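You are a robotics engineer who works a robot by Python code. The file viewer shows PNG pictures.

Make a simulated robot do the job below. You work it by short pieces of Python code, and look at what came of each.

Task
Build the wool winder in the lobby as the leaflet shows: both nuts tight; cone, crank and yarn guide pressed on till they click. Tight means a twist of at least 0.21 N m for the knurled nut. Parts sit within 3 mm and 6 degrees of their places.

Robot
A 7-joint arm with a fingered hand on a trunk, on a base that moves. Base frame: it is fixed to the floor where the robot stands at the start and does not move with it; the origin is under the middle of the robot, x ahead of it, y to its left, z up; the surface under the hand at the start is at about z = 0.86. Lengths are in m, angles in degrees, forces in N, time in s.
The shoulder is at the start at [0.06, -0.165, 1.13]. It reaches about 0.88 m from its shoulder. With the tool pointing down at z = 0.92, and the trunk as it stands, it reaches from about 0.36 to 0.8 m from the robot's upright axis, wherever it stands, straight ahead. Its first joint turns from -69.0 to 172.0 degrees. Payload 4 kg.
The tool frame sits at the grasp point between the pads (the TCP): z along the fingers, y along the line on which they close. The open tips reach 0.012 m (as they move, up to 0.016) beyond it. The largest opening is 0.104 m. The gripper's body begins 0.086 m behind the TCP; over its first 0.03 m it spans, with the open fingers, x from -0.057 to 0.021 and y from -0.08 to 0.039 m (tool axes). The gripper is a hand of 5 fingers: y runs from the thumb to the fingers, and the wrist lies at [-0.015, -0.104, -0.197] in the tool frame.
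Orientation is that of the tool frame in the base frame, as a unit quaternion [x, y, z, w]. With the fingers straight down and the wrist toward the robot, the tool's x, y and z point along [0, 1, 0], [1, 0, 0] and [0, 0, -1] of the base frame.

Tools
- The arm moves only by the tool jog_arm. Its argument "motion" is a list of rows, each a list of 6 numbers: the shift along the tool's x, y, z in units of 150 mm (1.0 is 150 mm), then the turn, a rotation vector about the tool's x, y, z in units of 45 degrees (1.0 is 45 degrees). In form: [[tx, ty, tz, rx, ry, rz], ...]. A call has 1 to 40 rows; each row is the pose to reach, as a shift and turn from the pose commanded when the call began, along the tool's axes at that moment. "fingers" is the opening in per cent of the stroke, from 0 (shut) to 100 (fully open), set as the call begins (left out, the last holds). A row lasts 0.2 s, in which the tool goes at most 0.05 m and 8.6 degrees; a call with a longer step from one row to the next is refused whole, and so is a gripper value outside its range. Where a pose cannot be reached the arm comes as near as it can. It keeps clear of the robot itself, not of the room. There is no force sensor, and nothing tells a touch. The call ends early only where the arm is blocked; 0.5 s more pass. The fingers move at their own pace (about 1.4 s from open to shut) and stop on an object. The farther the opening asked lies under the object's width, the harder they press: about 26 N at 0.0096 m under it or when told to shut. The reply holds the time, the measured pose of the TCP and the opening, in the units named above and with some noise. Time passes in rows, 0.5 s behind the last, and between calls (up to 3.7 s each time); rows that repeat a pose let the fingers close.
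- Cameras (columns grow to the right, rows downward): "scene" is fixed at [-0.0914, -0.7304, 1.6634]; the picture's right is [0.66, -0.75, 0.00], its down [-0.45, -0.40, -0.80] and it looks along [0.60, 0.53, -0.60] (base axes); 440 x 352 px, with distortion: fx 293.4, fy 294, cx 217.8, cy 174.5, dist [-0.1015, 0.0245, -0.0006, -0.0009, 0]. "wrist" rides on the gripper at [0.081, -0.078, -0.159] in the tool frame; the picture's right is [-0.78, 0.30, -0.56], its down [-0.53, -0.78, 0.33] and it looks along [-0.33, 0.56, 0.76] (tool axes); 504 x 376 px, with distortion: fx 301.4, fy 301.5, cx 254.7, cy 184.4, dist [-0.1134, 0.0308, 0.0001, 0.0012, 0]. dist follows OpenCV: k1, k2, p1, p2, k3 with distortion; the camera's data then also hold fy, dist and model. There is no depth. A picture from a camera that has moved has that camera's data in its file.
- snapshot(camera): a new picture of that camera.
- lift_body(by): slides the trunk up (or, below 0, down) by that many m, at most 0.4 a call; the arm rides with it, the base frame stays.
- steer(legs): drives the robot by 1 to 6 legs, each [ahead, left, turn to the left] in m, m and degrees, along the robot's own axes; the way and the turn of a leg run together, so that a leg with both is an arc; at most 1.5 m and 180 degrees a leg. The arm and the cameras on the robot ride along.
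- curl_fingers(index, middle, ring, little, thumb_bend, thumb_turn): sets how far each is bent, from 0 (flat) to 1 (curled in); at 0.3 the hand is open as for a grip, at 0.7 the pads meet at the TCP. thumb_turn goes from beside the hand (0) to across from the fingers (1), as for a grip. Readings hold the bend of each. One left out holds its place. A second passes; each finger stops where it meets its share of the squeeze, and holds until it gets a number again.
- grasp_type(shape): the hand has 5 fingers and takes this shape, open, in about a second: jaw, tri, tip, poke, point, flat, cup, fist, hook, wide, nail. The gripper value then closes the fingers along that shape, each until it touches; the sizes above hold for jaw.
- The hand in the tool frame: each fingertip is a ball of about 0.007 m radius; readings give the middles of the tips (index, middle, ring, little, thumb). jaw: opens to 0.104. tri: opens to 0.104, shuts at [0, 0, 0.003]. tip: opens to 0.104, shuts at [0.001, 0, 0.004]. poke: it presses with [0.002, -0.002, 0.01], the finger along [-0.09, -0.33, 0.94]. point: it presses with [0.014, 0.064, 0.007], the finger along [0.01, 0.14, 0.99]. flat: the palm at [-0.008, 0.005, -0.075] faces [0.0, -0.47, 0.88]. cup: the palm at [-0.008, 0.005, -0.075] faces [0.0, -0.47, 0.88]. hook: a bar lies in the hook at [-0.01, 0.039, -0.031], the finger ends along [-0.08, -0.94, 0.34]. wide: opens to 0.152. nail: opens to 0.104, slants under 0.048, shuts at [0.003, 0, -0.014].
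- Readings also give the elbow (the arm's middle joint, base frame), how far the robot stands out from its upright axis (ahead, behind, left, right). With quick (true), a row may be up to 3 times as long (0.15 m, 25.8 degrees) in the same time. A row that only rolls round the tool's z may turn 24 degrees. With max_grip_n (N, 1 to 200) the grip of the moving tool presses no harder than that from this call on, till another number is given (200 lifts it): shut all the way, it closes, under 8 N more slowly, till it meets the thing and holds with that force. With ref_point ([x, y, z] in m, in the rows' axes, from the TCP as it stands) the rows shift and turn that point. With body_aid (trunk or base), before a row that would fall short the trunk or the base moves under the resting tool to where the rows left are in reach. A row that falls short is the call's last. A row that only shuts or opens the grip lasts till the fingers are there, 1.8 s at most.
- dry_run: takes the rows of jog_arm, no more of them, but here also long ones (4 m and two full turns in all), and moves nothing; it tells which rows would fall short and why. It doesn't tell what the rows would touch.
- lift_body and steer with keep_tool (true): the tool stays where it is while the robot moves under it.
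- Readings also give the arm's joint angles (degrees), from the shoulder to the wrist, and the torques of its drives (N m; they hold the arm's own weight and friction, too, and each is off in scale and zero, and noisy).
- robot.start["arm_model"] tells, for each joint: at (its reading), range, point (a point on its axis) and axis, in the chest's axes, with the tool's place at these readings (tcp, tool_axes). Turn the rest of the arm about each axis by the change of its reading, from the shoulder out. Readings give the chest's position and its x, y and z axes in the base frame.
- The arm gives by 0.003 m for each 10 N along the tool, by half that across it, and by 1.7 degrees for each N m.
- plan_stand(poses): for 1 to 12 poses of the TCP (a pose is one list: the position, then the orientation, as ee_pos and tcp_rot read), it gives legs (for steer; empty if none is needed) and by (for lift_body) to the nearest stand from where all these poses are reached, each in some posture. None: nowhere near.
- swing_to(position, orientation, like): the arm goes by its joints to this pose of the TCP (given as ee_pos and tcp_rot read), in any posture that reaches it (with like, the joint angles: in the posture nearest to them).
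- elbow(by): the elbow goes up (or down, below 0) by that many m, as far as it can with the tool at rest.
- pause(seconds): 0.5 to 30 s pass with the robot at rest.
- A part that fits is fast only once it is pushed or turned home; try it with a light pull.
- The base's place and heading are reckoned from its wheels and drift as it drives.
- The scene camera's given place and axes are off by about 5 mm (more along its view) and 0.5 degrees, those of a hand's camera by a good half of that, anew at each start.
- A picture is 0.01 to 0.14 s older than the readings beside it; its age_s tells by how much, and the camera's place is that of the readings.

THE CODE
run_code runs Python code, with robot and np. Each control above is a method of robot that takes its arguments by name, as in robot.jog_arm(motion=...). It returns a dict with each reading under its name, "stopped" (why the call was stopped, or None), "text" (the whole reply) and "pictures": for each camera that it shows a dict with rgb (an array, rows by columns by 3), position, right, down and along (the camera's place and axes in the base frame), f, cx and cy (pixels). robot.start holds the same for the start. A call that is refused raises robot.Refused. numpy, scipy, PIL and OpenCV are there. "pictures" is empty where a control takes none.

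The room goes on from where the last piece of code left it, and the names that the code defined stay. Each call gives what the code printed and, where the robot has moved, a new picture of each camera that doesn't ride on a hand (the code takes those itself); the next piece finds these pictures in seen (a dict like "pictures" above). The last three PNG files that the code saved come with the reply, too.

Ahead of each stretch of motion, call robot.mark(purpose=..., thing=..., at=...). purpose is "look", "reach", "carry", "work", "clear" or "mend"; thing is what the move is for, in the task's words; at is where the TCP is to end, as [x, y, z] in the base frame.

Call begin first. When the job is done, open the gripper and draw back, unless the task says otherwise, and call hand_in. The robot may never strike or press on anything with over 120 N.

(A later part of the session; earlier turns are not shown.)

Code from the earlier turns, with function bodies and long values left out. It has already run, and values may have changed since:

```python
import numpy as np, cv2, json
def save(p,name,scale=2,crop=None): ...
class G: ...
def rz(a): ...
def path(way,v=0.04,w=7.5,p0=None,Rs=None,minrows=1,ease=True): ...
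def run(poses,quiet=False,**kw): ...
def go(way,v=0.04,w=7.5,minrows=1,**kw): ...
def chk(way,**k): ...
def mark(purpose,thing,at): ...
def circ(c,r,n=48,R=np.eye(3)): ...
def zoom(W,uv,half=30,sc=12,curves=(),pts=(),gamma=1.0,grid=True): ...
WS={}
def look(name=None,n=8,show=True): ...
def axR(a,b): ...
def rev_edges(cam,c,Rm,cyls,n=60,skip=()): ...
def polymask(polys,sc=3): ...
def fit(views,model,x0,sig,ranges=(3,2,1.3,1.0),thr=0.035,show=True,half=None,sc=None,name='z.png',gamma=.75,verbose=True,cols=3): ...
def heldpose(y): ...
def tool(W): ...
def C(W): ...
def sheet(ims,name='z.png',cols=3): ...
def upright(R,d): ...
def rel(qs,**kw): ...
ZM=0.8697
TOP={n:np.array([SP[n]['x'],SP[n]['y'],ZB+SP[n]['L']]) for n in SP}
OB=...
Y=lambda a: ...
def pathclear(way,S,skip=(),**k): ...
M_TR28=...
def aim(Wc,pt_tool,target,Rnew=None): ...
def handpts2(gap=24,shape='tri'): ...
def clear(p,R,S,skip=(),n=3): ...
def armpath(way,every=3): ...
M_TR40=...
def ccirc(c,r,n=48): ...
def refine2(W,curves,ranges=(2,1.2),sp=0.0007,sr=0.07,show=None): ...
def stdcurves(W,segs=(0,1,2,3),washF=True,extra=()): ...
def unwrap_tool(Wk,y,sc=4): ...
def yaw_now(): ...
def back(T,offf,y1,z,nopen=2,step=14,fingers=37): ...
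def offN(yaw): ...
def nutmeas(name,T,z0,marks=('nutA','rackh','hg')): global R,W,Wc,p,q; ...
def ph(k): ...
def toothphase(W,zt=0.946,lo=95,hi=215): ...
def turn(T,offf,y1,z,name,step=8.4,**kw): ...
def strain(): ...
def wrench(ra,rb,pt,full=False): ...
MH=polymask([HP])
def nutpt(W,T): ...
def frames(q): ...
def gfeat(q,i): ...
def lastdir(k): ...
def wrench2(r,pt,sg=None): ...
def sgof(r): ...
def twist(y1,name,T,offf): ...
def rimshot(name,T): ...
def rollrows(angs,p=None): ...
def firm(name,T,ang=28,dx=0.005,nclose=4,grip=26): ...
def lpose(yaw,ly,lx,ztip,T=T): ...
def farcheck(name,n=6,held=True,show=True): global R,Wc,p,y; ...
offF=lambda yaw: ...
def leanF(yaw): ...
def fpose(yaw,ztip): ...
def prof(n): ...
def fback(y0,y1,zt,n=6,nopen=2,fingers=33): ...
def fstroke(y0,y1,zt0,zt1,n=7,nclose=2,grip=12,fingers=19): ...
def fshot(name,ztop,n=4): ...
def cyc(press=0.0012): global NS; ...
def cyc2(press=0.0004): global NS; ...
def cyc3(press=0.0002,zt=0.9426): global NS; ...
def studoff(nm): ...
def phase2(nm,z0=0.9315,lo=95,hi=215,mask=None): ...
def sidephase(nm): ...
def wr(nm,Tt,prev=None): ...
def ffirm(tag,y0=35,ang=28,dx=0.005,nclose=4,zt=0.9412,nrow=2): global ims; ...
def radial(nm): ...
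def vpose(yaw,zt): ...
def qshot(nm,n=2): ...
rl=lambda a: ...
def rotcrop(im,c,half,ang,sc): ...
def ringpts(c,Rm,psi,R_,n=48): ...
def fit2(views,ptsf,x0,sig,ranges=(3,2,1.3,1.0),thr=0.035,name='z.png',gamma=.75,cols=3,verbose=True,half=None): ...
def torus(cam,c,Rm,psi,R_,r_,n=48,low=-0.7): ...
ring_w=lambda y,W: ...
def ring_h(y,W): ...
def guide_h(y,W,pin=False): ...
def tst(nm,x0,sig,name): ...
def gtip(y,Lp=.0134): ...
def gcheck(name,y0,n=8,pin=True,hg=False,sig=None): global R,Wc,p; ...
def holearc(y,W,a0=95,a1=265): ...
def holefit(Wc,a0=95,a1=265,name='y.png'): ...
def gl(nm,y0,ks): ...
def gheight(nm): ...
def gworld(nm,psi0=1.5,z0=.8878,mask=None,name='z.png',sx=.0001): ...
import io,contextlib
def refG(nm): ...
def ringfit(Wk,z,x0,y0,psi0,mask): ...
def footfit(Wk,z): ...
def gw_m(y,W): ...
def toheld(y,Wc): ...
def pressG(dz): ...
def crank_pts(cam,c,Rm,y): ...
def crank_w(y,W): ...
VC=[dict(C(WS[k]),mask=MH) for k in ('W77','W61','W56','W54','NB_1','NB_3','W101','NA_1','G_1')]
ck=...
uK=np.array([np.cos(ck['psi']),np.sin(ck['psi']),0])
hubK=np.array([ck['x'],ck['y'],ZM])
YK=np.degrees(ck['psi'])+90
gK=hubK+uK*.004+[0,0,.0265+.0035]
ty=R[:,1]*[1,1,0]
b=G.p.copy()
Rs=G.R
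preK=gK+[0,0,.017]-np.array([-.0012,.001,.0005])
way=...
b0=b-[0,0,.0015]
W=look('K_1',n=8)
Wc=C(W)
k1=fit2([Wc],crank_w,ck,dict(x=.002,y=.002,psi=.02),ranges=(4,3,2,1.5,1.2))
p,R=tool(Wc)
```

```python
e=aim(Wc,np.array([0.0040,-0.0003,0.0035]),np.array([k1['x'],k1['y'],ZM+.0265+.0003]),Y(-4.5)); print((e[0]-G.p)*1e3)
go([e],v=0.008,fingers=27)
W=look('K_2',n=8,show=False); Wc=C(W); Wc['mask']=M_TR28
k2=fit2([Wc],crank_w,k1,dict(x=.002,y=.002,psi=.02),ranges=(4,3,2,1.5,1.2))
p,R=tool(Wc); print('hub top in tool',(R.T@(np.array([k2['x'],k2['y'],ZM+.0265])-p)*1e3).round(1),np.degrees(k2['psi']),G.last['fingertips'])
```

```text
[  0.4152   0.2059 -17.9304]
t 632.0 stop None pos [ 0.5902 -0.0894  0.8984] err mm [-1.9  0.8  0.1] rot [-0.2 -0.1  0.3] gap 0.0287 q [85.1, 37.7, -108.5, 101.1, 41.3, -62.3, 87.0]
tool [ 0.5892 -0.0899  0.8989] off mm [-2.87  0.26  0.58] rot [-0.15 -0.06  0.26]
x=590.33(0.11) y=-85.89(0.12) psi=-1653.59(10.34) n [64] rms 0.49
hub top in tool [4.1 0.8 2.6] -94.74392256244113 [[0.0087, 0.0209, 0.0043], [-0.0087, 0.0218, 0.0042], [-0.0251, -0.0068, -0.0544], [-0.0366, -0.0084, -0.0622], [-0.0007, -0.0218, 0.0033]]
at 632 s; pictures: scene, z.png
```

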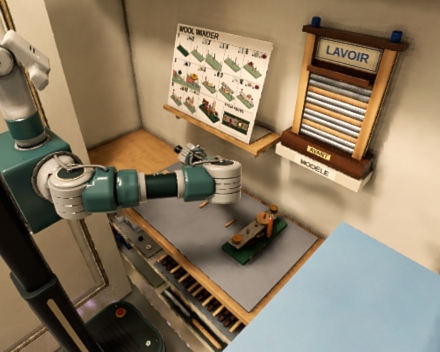

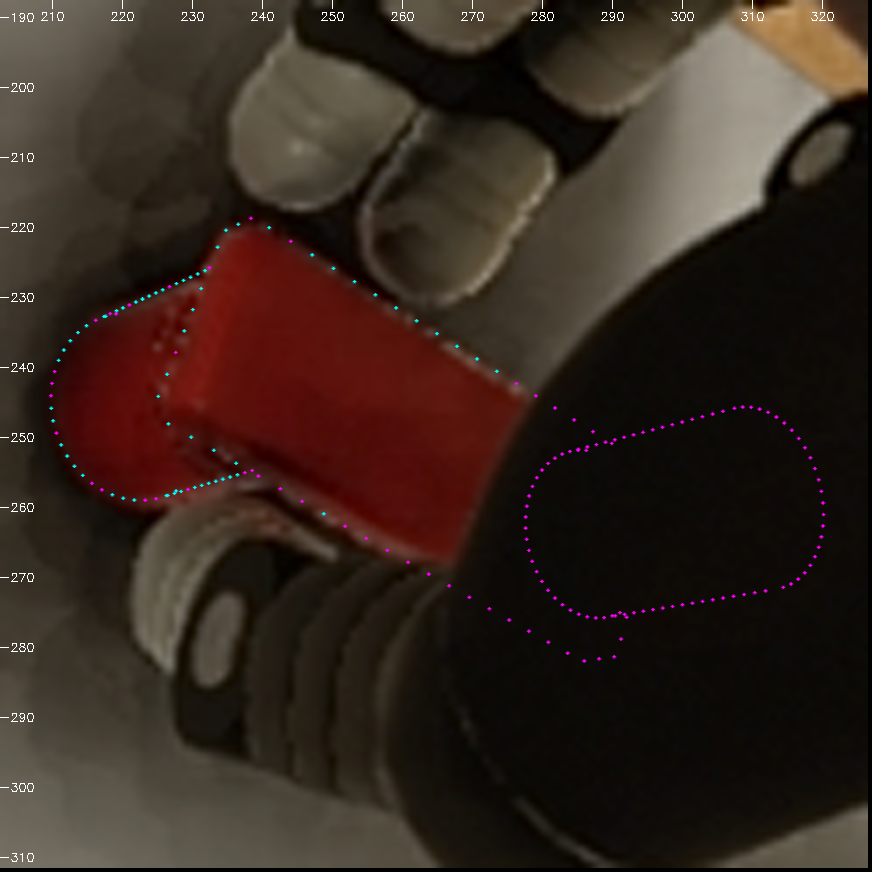

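```python
b=G.p+R[:,1]*[1,1,0]*0.0010+[0,0,.0014]
run([(b,G.R)]*4,fingers=0,max_grip_n=10)
qshot('K_3',4); print((np.array(G.last['fingertips'])[[0,1,4]]*1e3).round(1).tolist())
sheet([zoom(C(WS[k]),(245,240),45,9,[],gamma=.6) for k in ('K_2','K_3')],'y.png',2)
```

```text
t 633.3 stop None pos [ 0.5908 -0.0919  0.9007] err mm [-2.3 -1.6  1. ] rot [-0.1 -0.1 -0.1] gap 0.0149 q [85.8, 37.6, -109.3, 101.0, 41.8, -62.1, 87.5]
[[8.2, 13.6, 3.7], [-9.2, 12.9, 3.5], [2.1, -17.2, 3.3]]
at 633 s; pictures: scene, y.png
```

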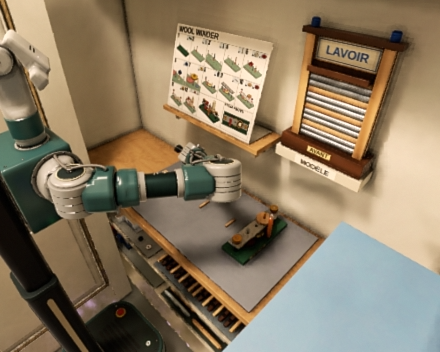

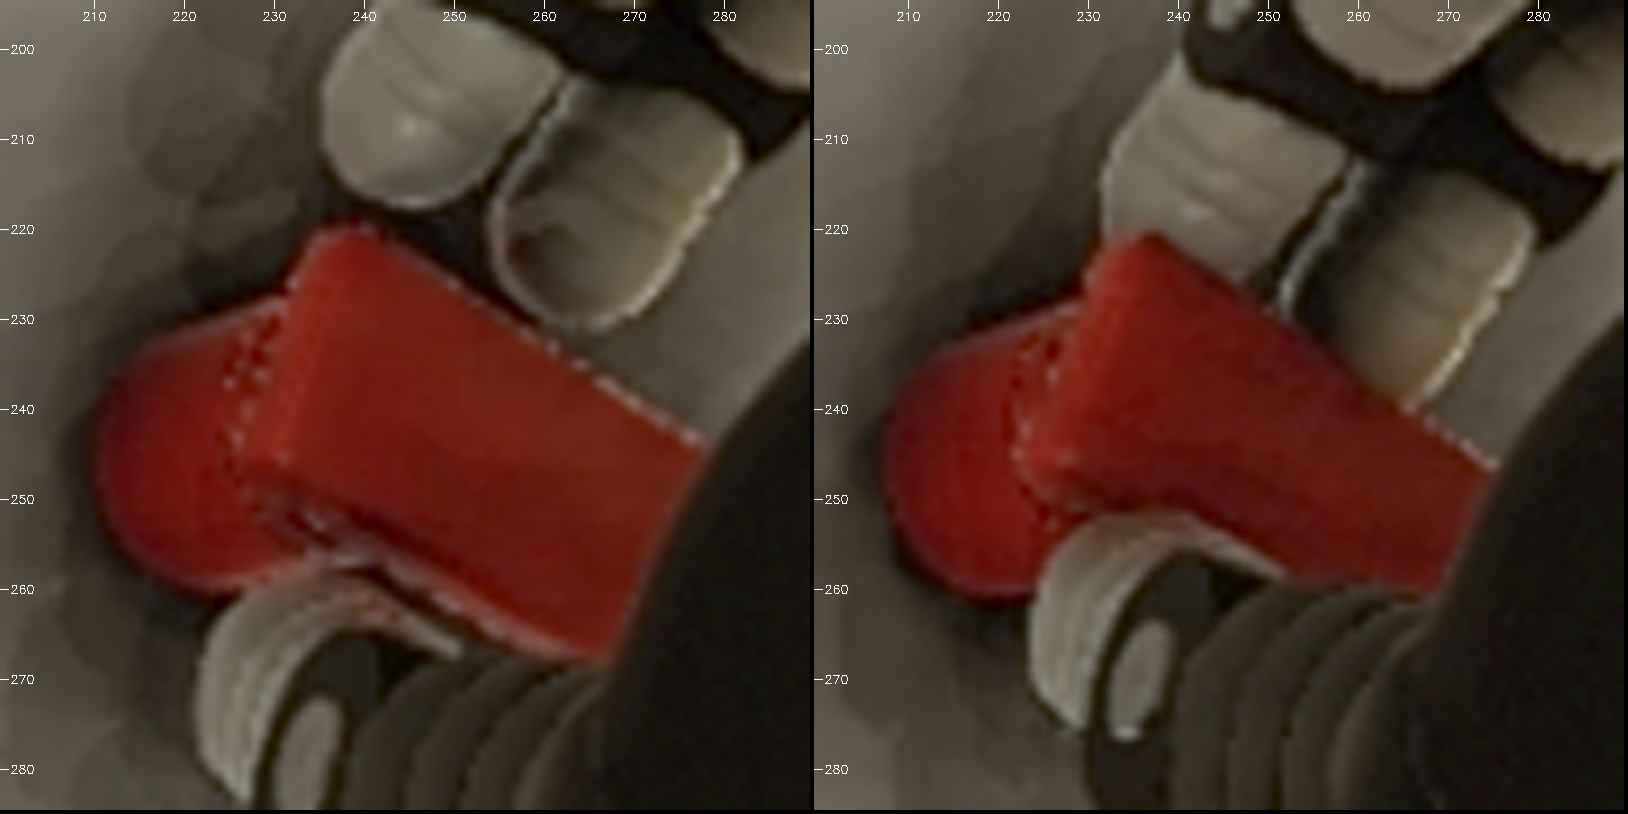

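```python
mark('carry','crank',[0.463,-0.377,0.958])
rel([(0,0,3),(-0.5,0,9),(-2,0,15)])
for k in ('knob','crankhub','crankmid','crankend'): OB.pop(k)
def crank_h(y,W):
    p,R=tool(W); Rm=R@np.diag([1,-1,-1.])@axR(y['a'],y['b'])@rz(np.degrees(y['psi']))
    return crank_pts(W['position'],p+R@np.array([y['x'],y['y'],y['z']]),Rm,y)
M_K=polymask([[(665,790),(680,762),(715,750),(755,768),(805,775),(830,712),(880,675),(945,650),(945,600),(1512,600),(1512,1128),(665,1128)]])
W=look('K_4',n=8,show=False); Wc=C(W); Wc['mask']=M_K
SK=dict(x=.002,y=.002,z=.0007,a=.04,b=.04,psi=.04)
yk=fit2([Wc],crank_h,dict(ck,x=.0052,y=-.0002,z=.0308,a=0.,b=0.,psi=np.pi),SK,ranges=(4,3,2,1.5,1.2),thr=.025)
print(heldpose(yk),np.degrees(yk['psi']),(np.array(G.last['fingertips'])[[0,1,4]]*1e3).round(1).tolist())
```

```text
t 634.3 stop None pos [ 0.5915 -0.0894  0.9151] err mm [0.4 0.9 0.4] rot [-0.2 -0.  -0.1] gap 0.0131 q [87.1, 38.0, -108.4, 102.3, 43.2, -63.6, 86.8]
tool [ 0.5895 -0.0894  0.9156] off mm [-1.6   0.9   0.93] rot [-0.3  -0.07 -0.23]
x=5.29(0.29) y=-0.23(0.31) z=30.66(0.67) a=-24.72(11.65) b=-8.44(13.26) psi=3106.37(13.83) n [47] rms 0.44
(array([ 0.0053, -0.0002,  0.0307]), array([0.0084, 0.0247, 0.9997])) 177.98206076590873 [[8.2, 13.6, 3.7], [-8.4, 12.1, 4.7], [2.1, -17.2, 3.3]]
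at 634 s; pictures: scene, z.png
```

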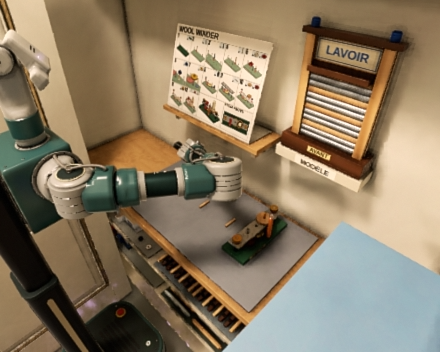

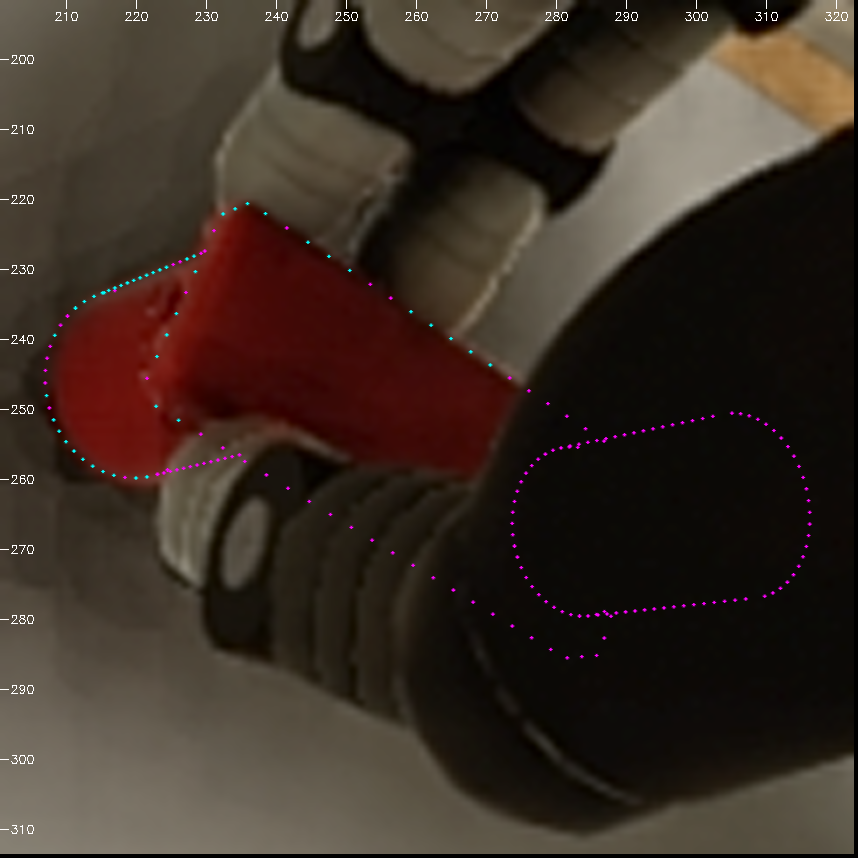

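```python
T=TOP['steel'].copy()
ck_,dk_=heldpose(yk)
KS=np.array([[.0053,0,z,.010] for z in (.021,.01)]+[[x,0,.004,.011] for x in (-.01,-.03)]+[[-.032,0,z,.008] for z in (-.005,-.014)])
SKs=np.vstack([handpts2(16),KS])
Rw=Y(-2.0); pe=T+[0,0,.005]-Rw@ck_-np.array([-.0008,.001,.0012]); Re=G.rfix.T@Rw
way=[(np.array([0.574,-0.094,0.935]),G.R),(np.array([0.52,-0.16,0.972]),Re),(np.array([0.473,-0.32,0.992]),Re),(pe+[0,.006,.005],Re),(pe,Re)]
pathclear(way,SKs); r=chk(way); print(pe)
mark('carry','crank',pe)
go(way,v=0.034,w=6)
W=look('K_5',n=8)
```

```text
[(4.5, 'steel'), (23.2, 'br1'), (23.2, 'br2'), (24.6, 'guidering'), (27.9, 'shelf'), (30.4, 'nutN'), (31.0, 'br0')]
10 every row is in reach

[ 0.4639 -0.3794  0.9802]
t 637.1 stop None pos [ 0.4636 -0.3802  0.9816] err mm [-0.3 -0.8  1.4] rot [-0.2  0.2  0.1] gap 0.0132 q [93.9, 92.4, -105.4, 117.5, 62.4, -48.4, 37.5]
tool [ 0.4628 -0.3805  0.9822] off mm [-1.12 -1.1   1.93] rot [-0.21  0.17  0.18]
at 637 s; pictures: scene, w.png
```

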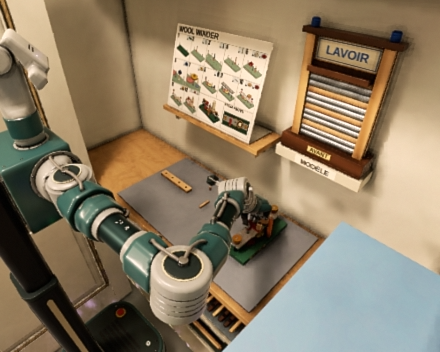

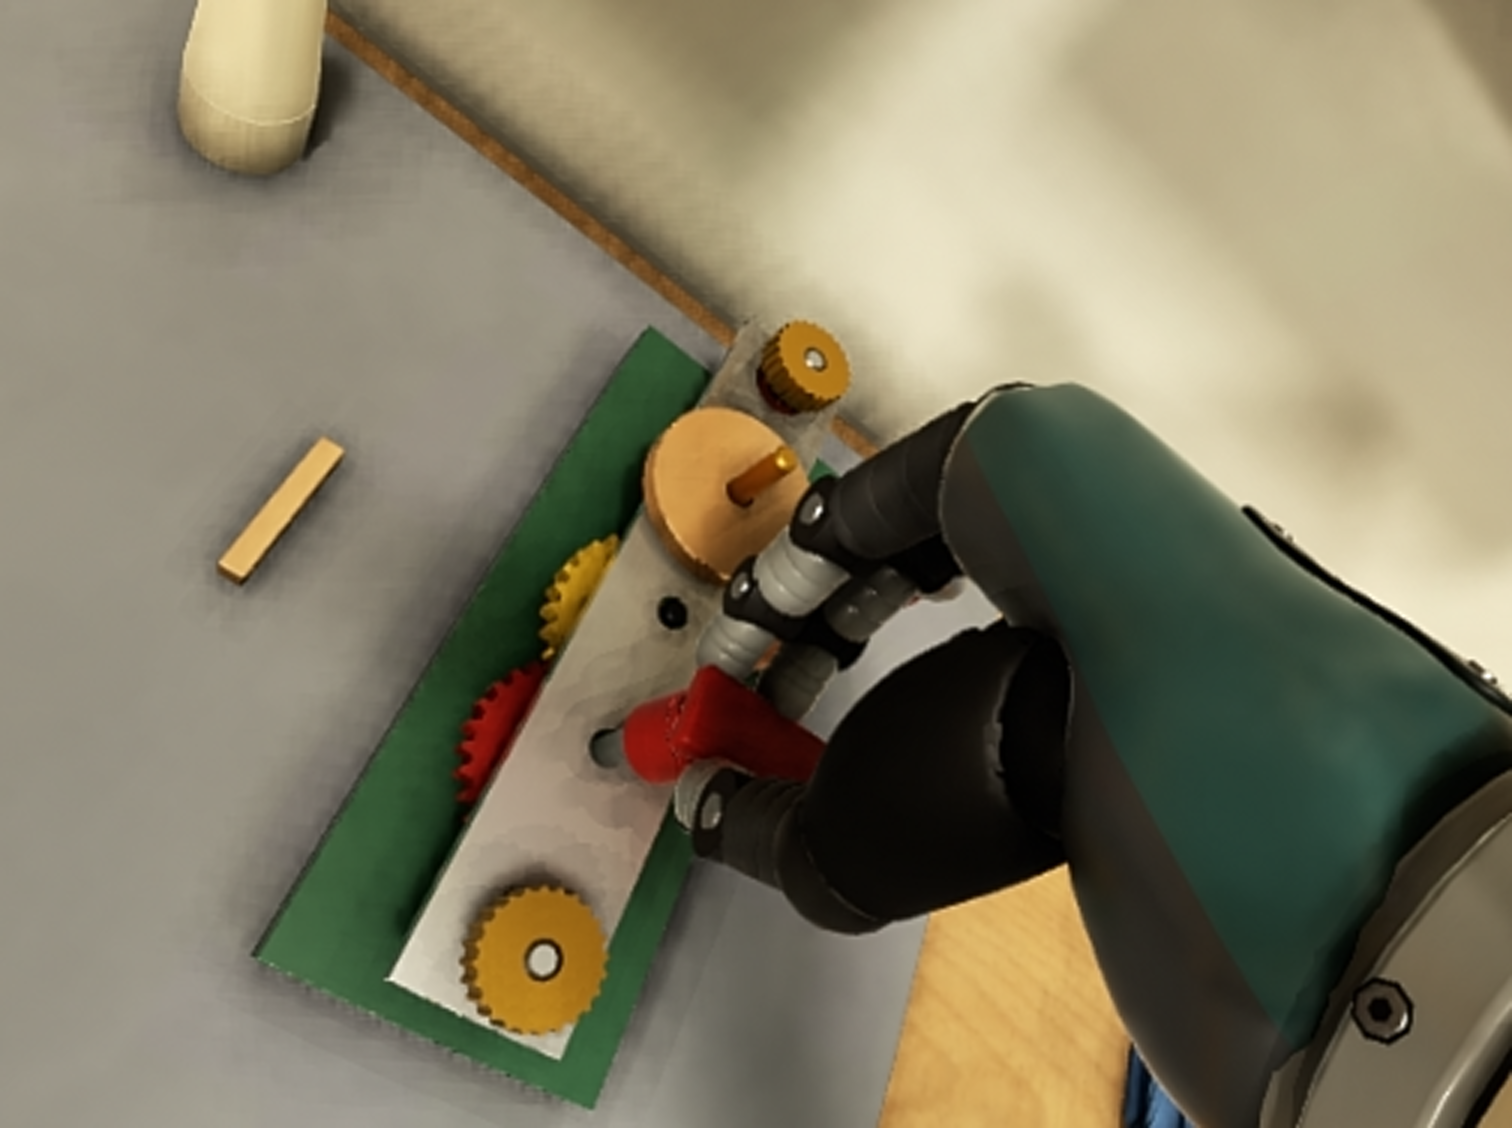

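```python
EXK=[((.5268,-.4172),.011,.885,.993),((.6053,-.3817),.016,.931,.947),((.4095,-.3699),.016,.931,.947)]
def refK(nm,mask,extra=(),verbose=True,show=None):
    W=WS[nm]; W['mask']=mask
    cv=[c for c in stdcurves(W,washF=False,extra=EXK+list(extra)) if c[0]!='hg']
    cv+=[('nutN',ccirc((.4095,-.3699,.9458),.0043,24),MH)]
    if verbose: Wk=refine2(W,cv,ranges=(3,2,1.2),show=show)
    else:
        with contextlib.redirect_stdout(io.StringIO()): Wk=refine2(W,cv,ranges=(3,2,1.2),show=show)
    Wk['mask']=mask; return Wk
shaft_m=lambda y,W:[((y['x'],y['y'],y['z']),np.eye(3),[(.004,-y['h'],.004,-.0006),(.004,-.0006,.0033,0)],('1b','0b','1s'))]
VS=[refK(k,MH) for k in ('G_24','G_5','G_9','G_20')]
ys=fit(VS,shaft_m,dict(x=.463,y=-.3732,z=.9457,h=.018),dict(x=.001,y=.001,z=.0003),sc=16,name='y.png',cols=4)
yb=fit(VS[:2],shaft_m,dict(x=.5518,y=-.3789,z=.9594,h=.024),dict(x=.001,y=.001,z=.0003),sc=16,name=None)
Wc=refK('K_5',M_K,[((.463,-.39),.03,.95,.985)],show='r.png'); p,R=tool(Wc)
yk5=fit2([Wc],crank_h,yk,dict(SK,rh=.0003,a=.06,b=.06),ranges=(4,3,2,1.5,1.2),thr=.025)
c_,d_=heldpose(yk5); print('off',(p-G.p)*1e3,'hub-T',((p+R@c_-T)*1e3).round(2),'axis',(R@d_).round(3),(np.array(G.last['fingertips'])[[0,1,4]]*1e3).round(1).tolist())
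```

```text
refine d [ 0.66 -0.68  0.23 -0.08 -0.04  0.02] sd [0.26 0.23 0.3 ] {'p0': (20, 0.01, 0.15), 'p2': (19, 0.05, 0.28), 'p3': (14, -0.03, 0.16), 's0': (5, -0.0, 0.04), 's1': (19, -0.07, 0.16), 's3': (19, 0.02, 0.1), 'disc': (14, -0.21, 0.65), 'nutN': (22, 0.05, 0.1)}
refine d [ 0.2  -0.53 -0.37 -0.06 -0.02 -0.03] sd [0.21 0.19 0.24] {'p0': (31, 0.04, 0.14), 'p2': (20, 0.04, 0.16), 's0': (4, 0.01, 0.04), 's1': (15, -0.09, 0.15), 's2': (5, 0.11, 0.18), 's3': (15, 0.09, 0.12), 'disc': (16, -0.27, 0.64), 'nutN': (24, 0.03, 0.1)}
refine d [ 0.16  0.27 -1.31  0.01 -0.08 -0.05] sd [0.22 0.19 0.3 ] {'p0': (24, 0.07, 0.2), 'p2': (12, 0.39, 0.18), 's0': (5, -0.37, 0.17), 's1': (18, -0.06, 0.15), 's2': (5, 0.05, 0.03), 's3': (20, 0.05, 0.16), 'disc': (5, 0.01, 0.37), 'nutN': (23, 0.02, 0.19)}
refine d [-0.1  -0.68 -0.54 -0.09  0.   -0.01] sd [0.21 0.18 0.24] {'p2': (20, 0.06, 0.13), 'p3': (5, -0.05, 0.49), 's0': (5, 0.01, 0.07), 's1': (16, -0.03, 0.11), 's2': (5, -0.02, 0.24), 's3': (20, 0.07, 0.09), 'disc': (12, -0.43, 0.55), 'nutN': (21, -0.02, 0.11)}
x=462.98(0.07) y=-373.89(0.09) z=945.21(0.23) n [86, 67, 71, 77] rms 0.54
x=551.97(0.27) y=-378.65(0.11) z=959.37(0.28) n [9, 47] rms 0.29
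refine d [ 0.65  0.19  0.   -0.03  0.02  0.02] sd [0.23 0.28 0.2 ] {'p0': (23, 0.14, 0.41), 'p1': (4, 0.31, 0.02), 'p2': (7, -0.08, 0.2), 'p3': (28, -0.03, 0.51), 's0': (5, 0.09, 0.08), 's1': (20, -0.06, 0.17), 's2': (6, 0.09, 0.19), 's3': (18, -0.06, 0.07), 'disc': (21, 0.02, 0.5), 'nutN': (15, 0.26, 0.38)}
x=5.09(0.34) y=-0.56(0.30) z=30.59(0.66) a=-18.23(10.74) b=-32.73(10.76) psi=3100.69(12.41) rh=9.39(0.12) n [54] rms 0.42
off [-0.516  -0.9861  1.9569] hub-T [-0.2  -2.25  5.82] axis [ 0.015  0.03  -0.999] [[7.5, 13.4, 4.0], [-9.0, 13.2, 4.6], [0.1, -16.9, 2.4]]
at 637 s; pictures: y.png, r.png, z.png
```

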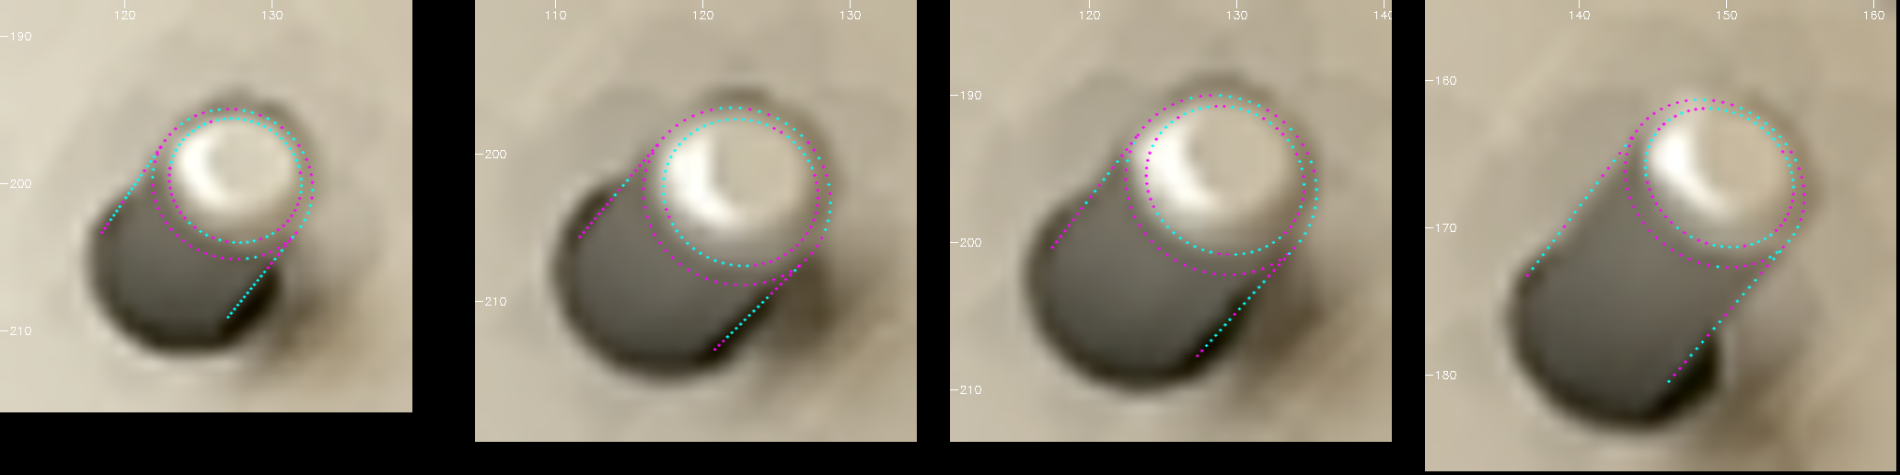

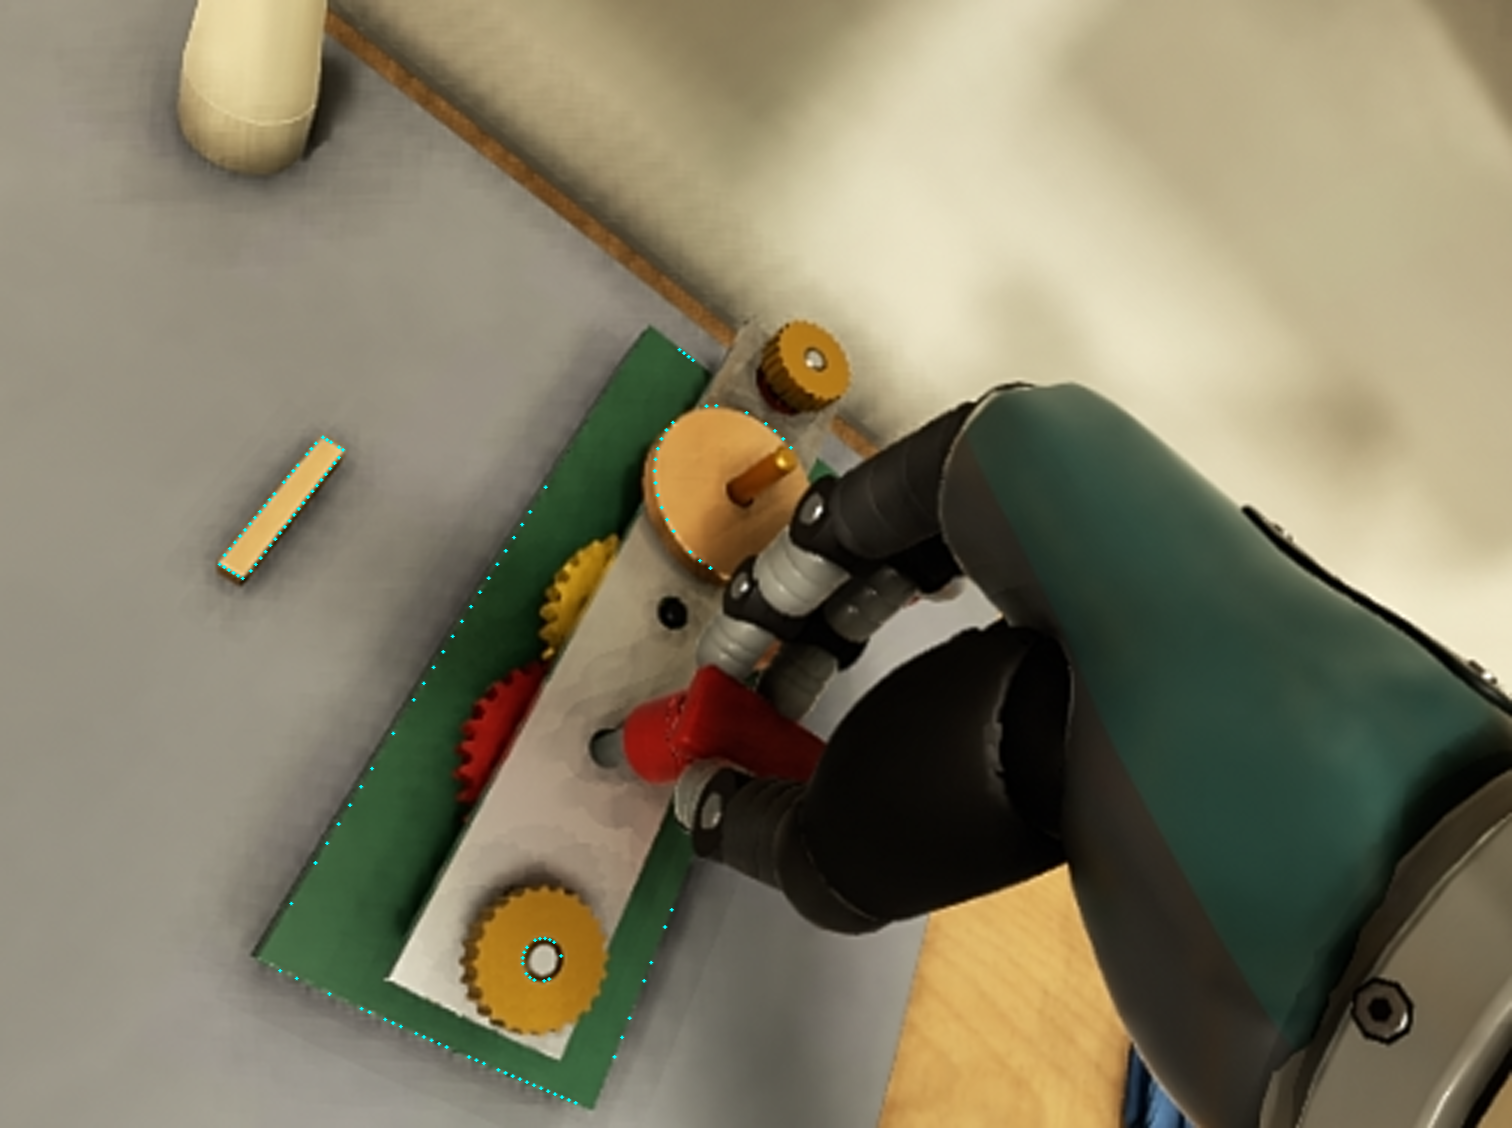

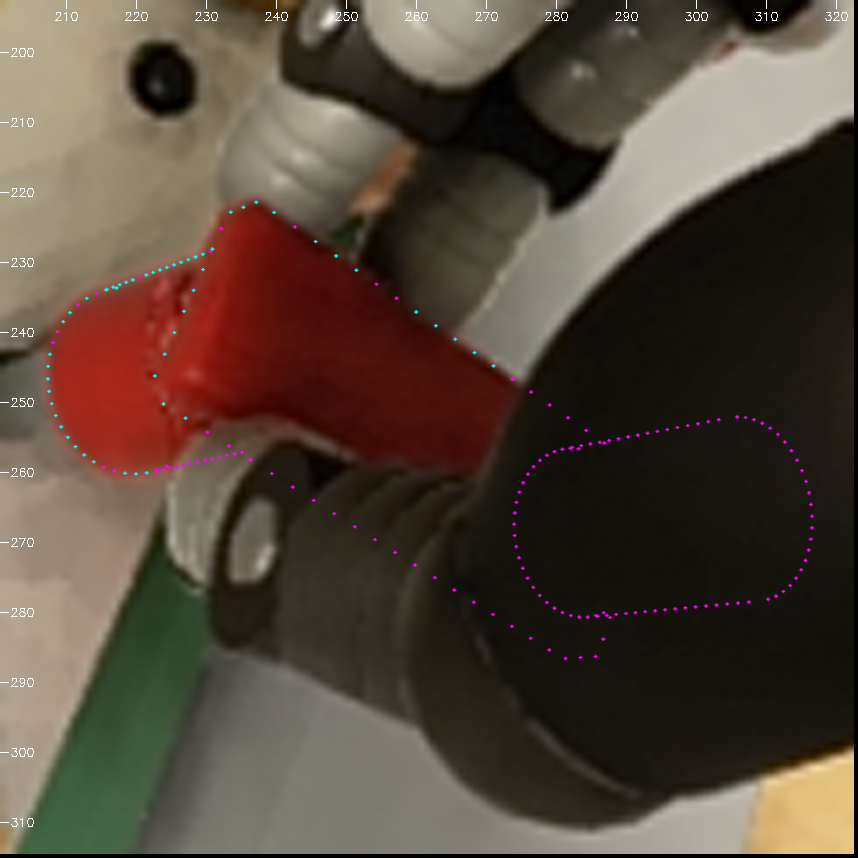

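```python
T=np.array([0.4631,-0.3734,0.9457])
dd=d_*0.85+np.array([0,0,.15]); dd/=np.linalg.norm(dd)
Rn=rz(0.8)@upright(R,dd)
e=aim(Wc,c_,T+[0,0,.0018],Rn); print((e[0]-G.p)*1e3)
go([e],v=0.003,w=2,minrows=2)
def kcheck(nm,y0,sz=.0007):
    global Wc,p,R,c_,d_
    qshot(nm,8); Wc=refK(nm,M_K,[((.463,-.39),.03,.93,.985)],verbose=False); p,R=tool(Wc)
    y=fit2([Wc],crank_h,y0,dict(SK,z=sz),ranges=(3,2,1.5,1.2),thr=.025,name=None)
    c_,d_=heldpose(y); u=R@np.diag([1,-1,-1.])@axR(y['a'],y['b'])@rz(np.degrees(y['psi']))[:,0]
    print('off',((p-G.p)*1e3).round(2),'hub-T',((p+R@c_-T)*1e3).round(2),'axis',(R@d_).round(3),'dir',np.degrees(np.arctan2(u[1],u[0])).round(1),(np.array(G.last['fingertips'])[[0,1,4]]*1e3).round(1).tolist())
    F=wrench2(G.last,c_)
    P,Tn,V=crank_h(y,Wc)
    sheet([zoom(Wc,(235,243),42,11,[(circ(np.r_[T[:2],.927],.0045),(255,255,0))],pts=P[V][::2],gamma=.7)],'z.png'); return y
yk6=kcheck('K_6',yk5)
```

```text
[ 0.6984  2.7807 -3.9884]
t 637.8 stop None pos [ 0.464  -0.3781  0.9771] err mm [-0.6 -1.4  0.9] rot [-0.   0.   0.1] gap 0.0132 q [93.4, 91.5, -105.6, 117.8, 60.8, -49.2, 38.2]
x=5.30(0.26) y=-0.80(0.27) z=30.48(0.66) a=-8.66(10.30) b=-39.10(11.55) psi=3103.20(13.16) n [50] rms 0.43
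off [-0.74 -0.45  1.62] hub-T [-0.39  0.79  1.57] axis [-0.005  0.012 -1.   ] dir -93.4 [[7.5, 13.4, 4.0], [-9.0, 13.2, 4.6], [0.1, -16.9, 2.4]]
F [ 0.1 -0.1  0.1] Mz 0.052 sd [0.76 0.38 0.98 0.07] res [-0.07  0.12 -0.05  0.28 -0.08 -0.01  0.01]
at 638 s; pictures: scene, z.png
```

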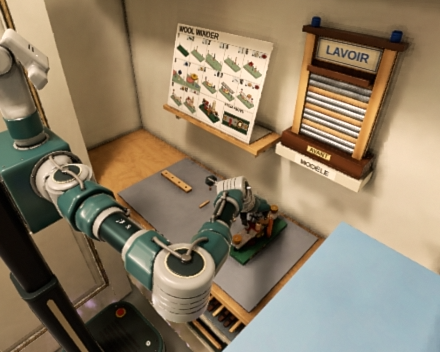

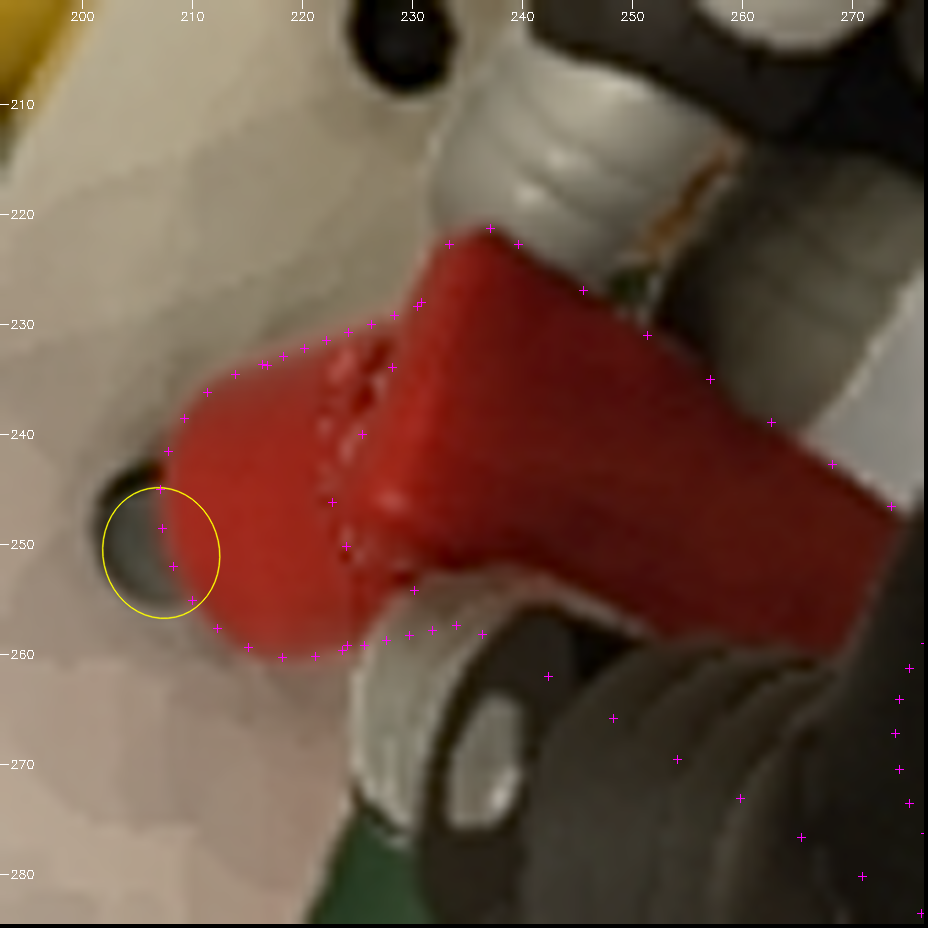

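```python
rel([(0.6,-0.4,-0.6),(0.7,-0.5,-2.2),(0.7,-0.5,-4.2),(0.7,-0.5,-6)])
yk7=kcheck('K_7',yk6,.0012)
```

```text
t 638.9 stop None pos [ 0.4646 -0.3779  0.9718] err mm [-0.7 -0.7  1.6] rot [-0.  -0.1  0.1] gap 0.0132 q [92.8, 91.1, -106.0, 117.5, 60.0, -48.3, 38.8]
x=4.98(0.36) y=-0.72(0.40) z=30.65(1.03) a=-34.37(10.47) b=-2.93(9.24) psi=3113.30(14.20) n [49] rms 0.37
off [-0.66 -0.2   2.37] hub-T [ 0.48  0.23 -3.84] axis [ 0.021 -0.024 -0.999] dir -92.7 [[7.5, 13.4, 4.0], [-8.8, 12.5, 3.2], [0.1, -16.9, 2.4]]
F [-1.4 -0.2  1.6] Mz 0.039 sd [0.77 0.38 0.99 0.07] res [-0.06 -0.08  0.01  0.08 -0.03 -0.01  0.  ]
at 639 s; pictures: scene, z.png
```

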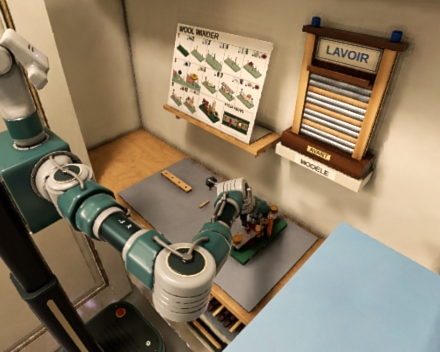

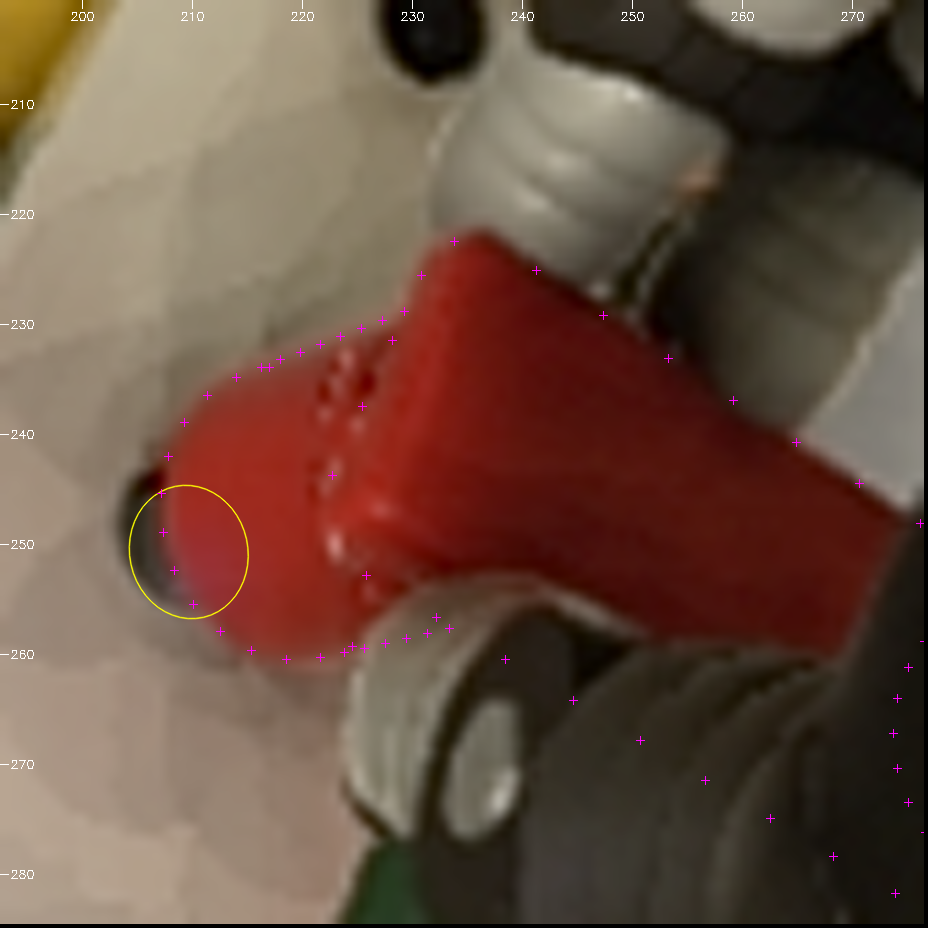

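```python
mark('work','crank',[0.4645,-0.378,0.957])
rel([(-0.5,0,-2),(-0.6,0,-6),(-0.6,0,-10),(-0.6,0,-12)])
yk8=kcheck('K_8',yk7,.0012)
```

```text
t 640.1 stop None pos [ 0.4635 -0.3777  0.9592] err mm [-1.2 -0.5  1. ] rot [-0.  -0.1  0.1] gap 0.0131 q [91.3, 90.7, -107.0, 117.2, 57.9, -46.4, 40.4]
x=5.00(0.36) y=-0.31(0.43) z=30.23(1.04) a=-42.87(11.23) b=2.93(8.82) psi=3093.97(11.99) n [42] rms 0.43
off [-1.13  0.61  1.14] hub-T [ -0.15   1.05 -16.65] axis [ 0.03  -0.03  -0.999] dir -93.9 [[7.5, 13.4, 4.0], [-8.8, 12.5, 3.2], [0.1, -16.9, 2.4]]
F [ 0.  -0.3  0.7] Mz 0.035 sd [0.79 0.38 1.02 0.07] res [-0.24  0.61 -0.09  0.35 -0.1   0.02  0.02]
at 640 s; pictures: scene, z.png
```

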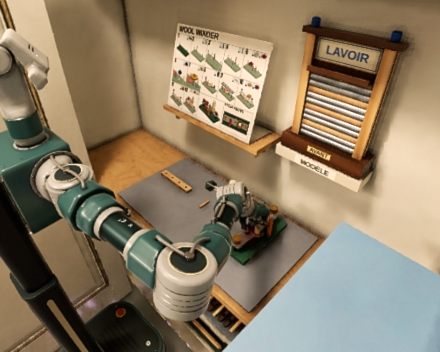

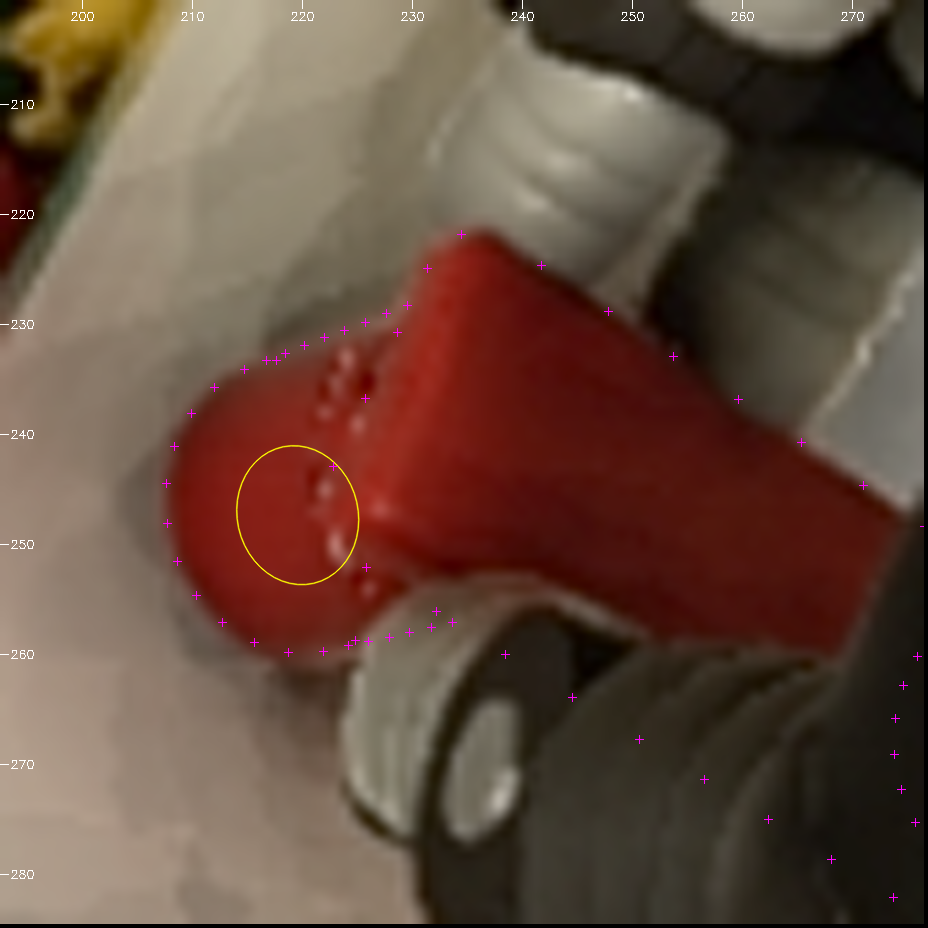

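```python
zN=G.p[2]-0.0018; xyN=G.p[:2].copy()
def pressK(dz): return (np.r_[xyN+np.array([-0.12,0.0])*max(dz,0),zN-dz],G.R)
run([pressK(-.0005),pressK(.002),pressK(.0055),pressK(.0085)],fingers=0,max_grip_n=14)
yk9=kcheck('K_9',yk8,.0015)
```

```text
t 641.1 stop None pos [ 0.4632 -0.3767  0.9557] err mm [-0.5  0.5  7.8] rot [-0.2 -0.5  0.1] gap 0.0147 q [90.6, 90.5, -107.2, 116.9, 56.8, -45.3, 41.3]
x=4.00(0.43) y=-0.24(0.49) z=29.37(1.20) a=-22.79(12.06) b=35.60(9.98) psi=3078.79(12.66) n [48] rms 0.42
off [0.21 1.18 7.98] hub-T [  0.41   0.62 -19.24] axis [ 0.015 -0.063 -0.998] dir -94.7 [[7.5, 13.4, 4.0], [-7.8, 11.2, 3.1], [0.1, -16.9, 2.4]]
F [ 1.  -1.3 11.2] Mz -0.035 sd [0.81 0.38 1.03 0.07] res [-0.14 -0.03  0.07 -0.1   0.03  0.   -0.  ]
at 641 s; pictures: scene, z.png
```

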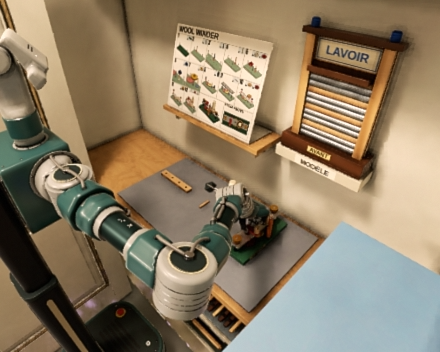

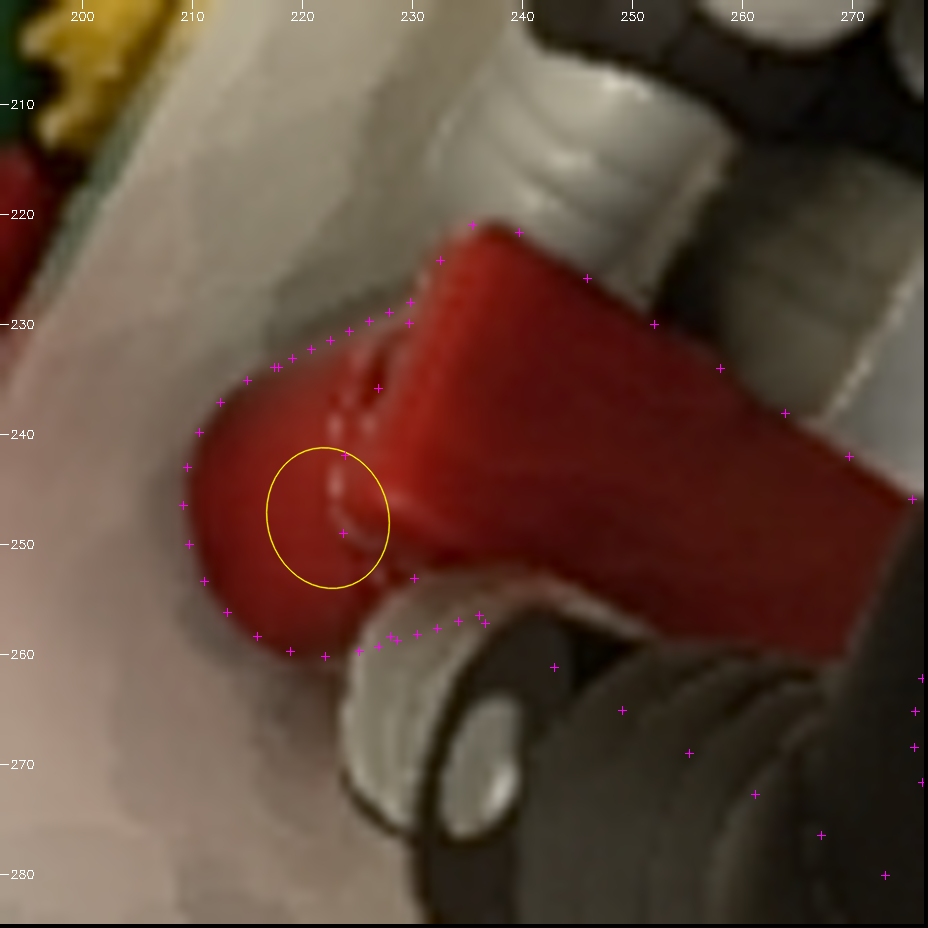

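```python
run([pressK(.005),pressK(.0005),pressK(-.0008)])
yk10=kcheck('K_10',yk9,.0015)
```

```text
t 642.1 stop None pos [ 0.4635 -0.3768  0.9582] err mm [-1.2  0.4  1. ] rot [-0.1 -0.1 -0.1] gap 0.0147 q [90.8, 90.8, -106.6, 117.3, 57.7, -46.3, 40.5]
x=4.57(0.47) y=-0.34(0.47) z=29.64(1.25) a=-39.86(13.18) b=46.10(10.82) psi=3060.79(12.46) n [47] rms 0.49
off [-1.37  0.12  1.39] hub-T [ -0.43   0.16 -16.81] axis [ 0.026 -0.072 -0.997] dir -95.8 [[7.5, 13.4, 4.0], [-7.6, 12.0, 4.2], [0.8, -16.6, 2.4]]
F [ 2.2 -0.4 -2.7] Mz 0.024 sd [0.8  0.38 1.02 0.07] res [-0.02  0.61 -0.15  0.32 -0.09  0.03  0.01]
at 642 s; pictures: scene, z.png
```

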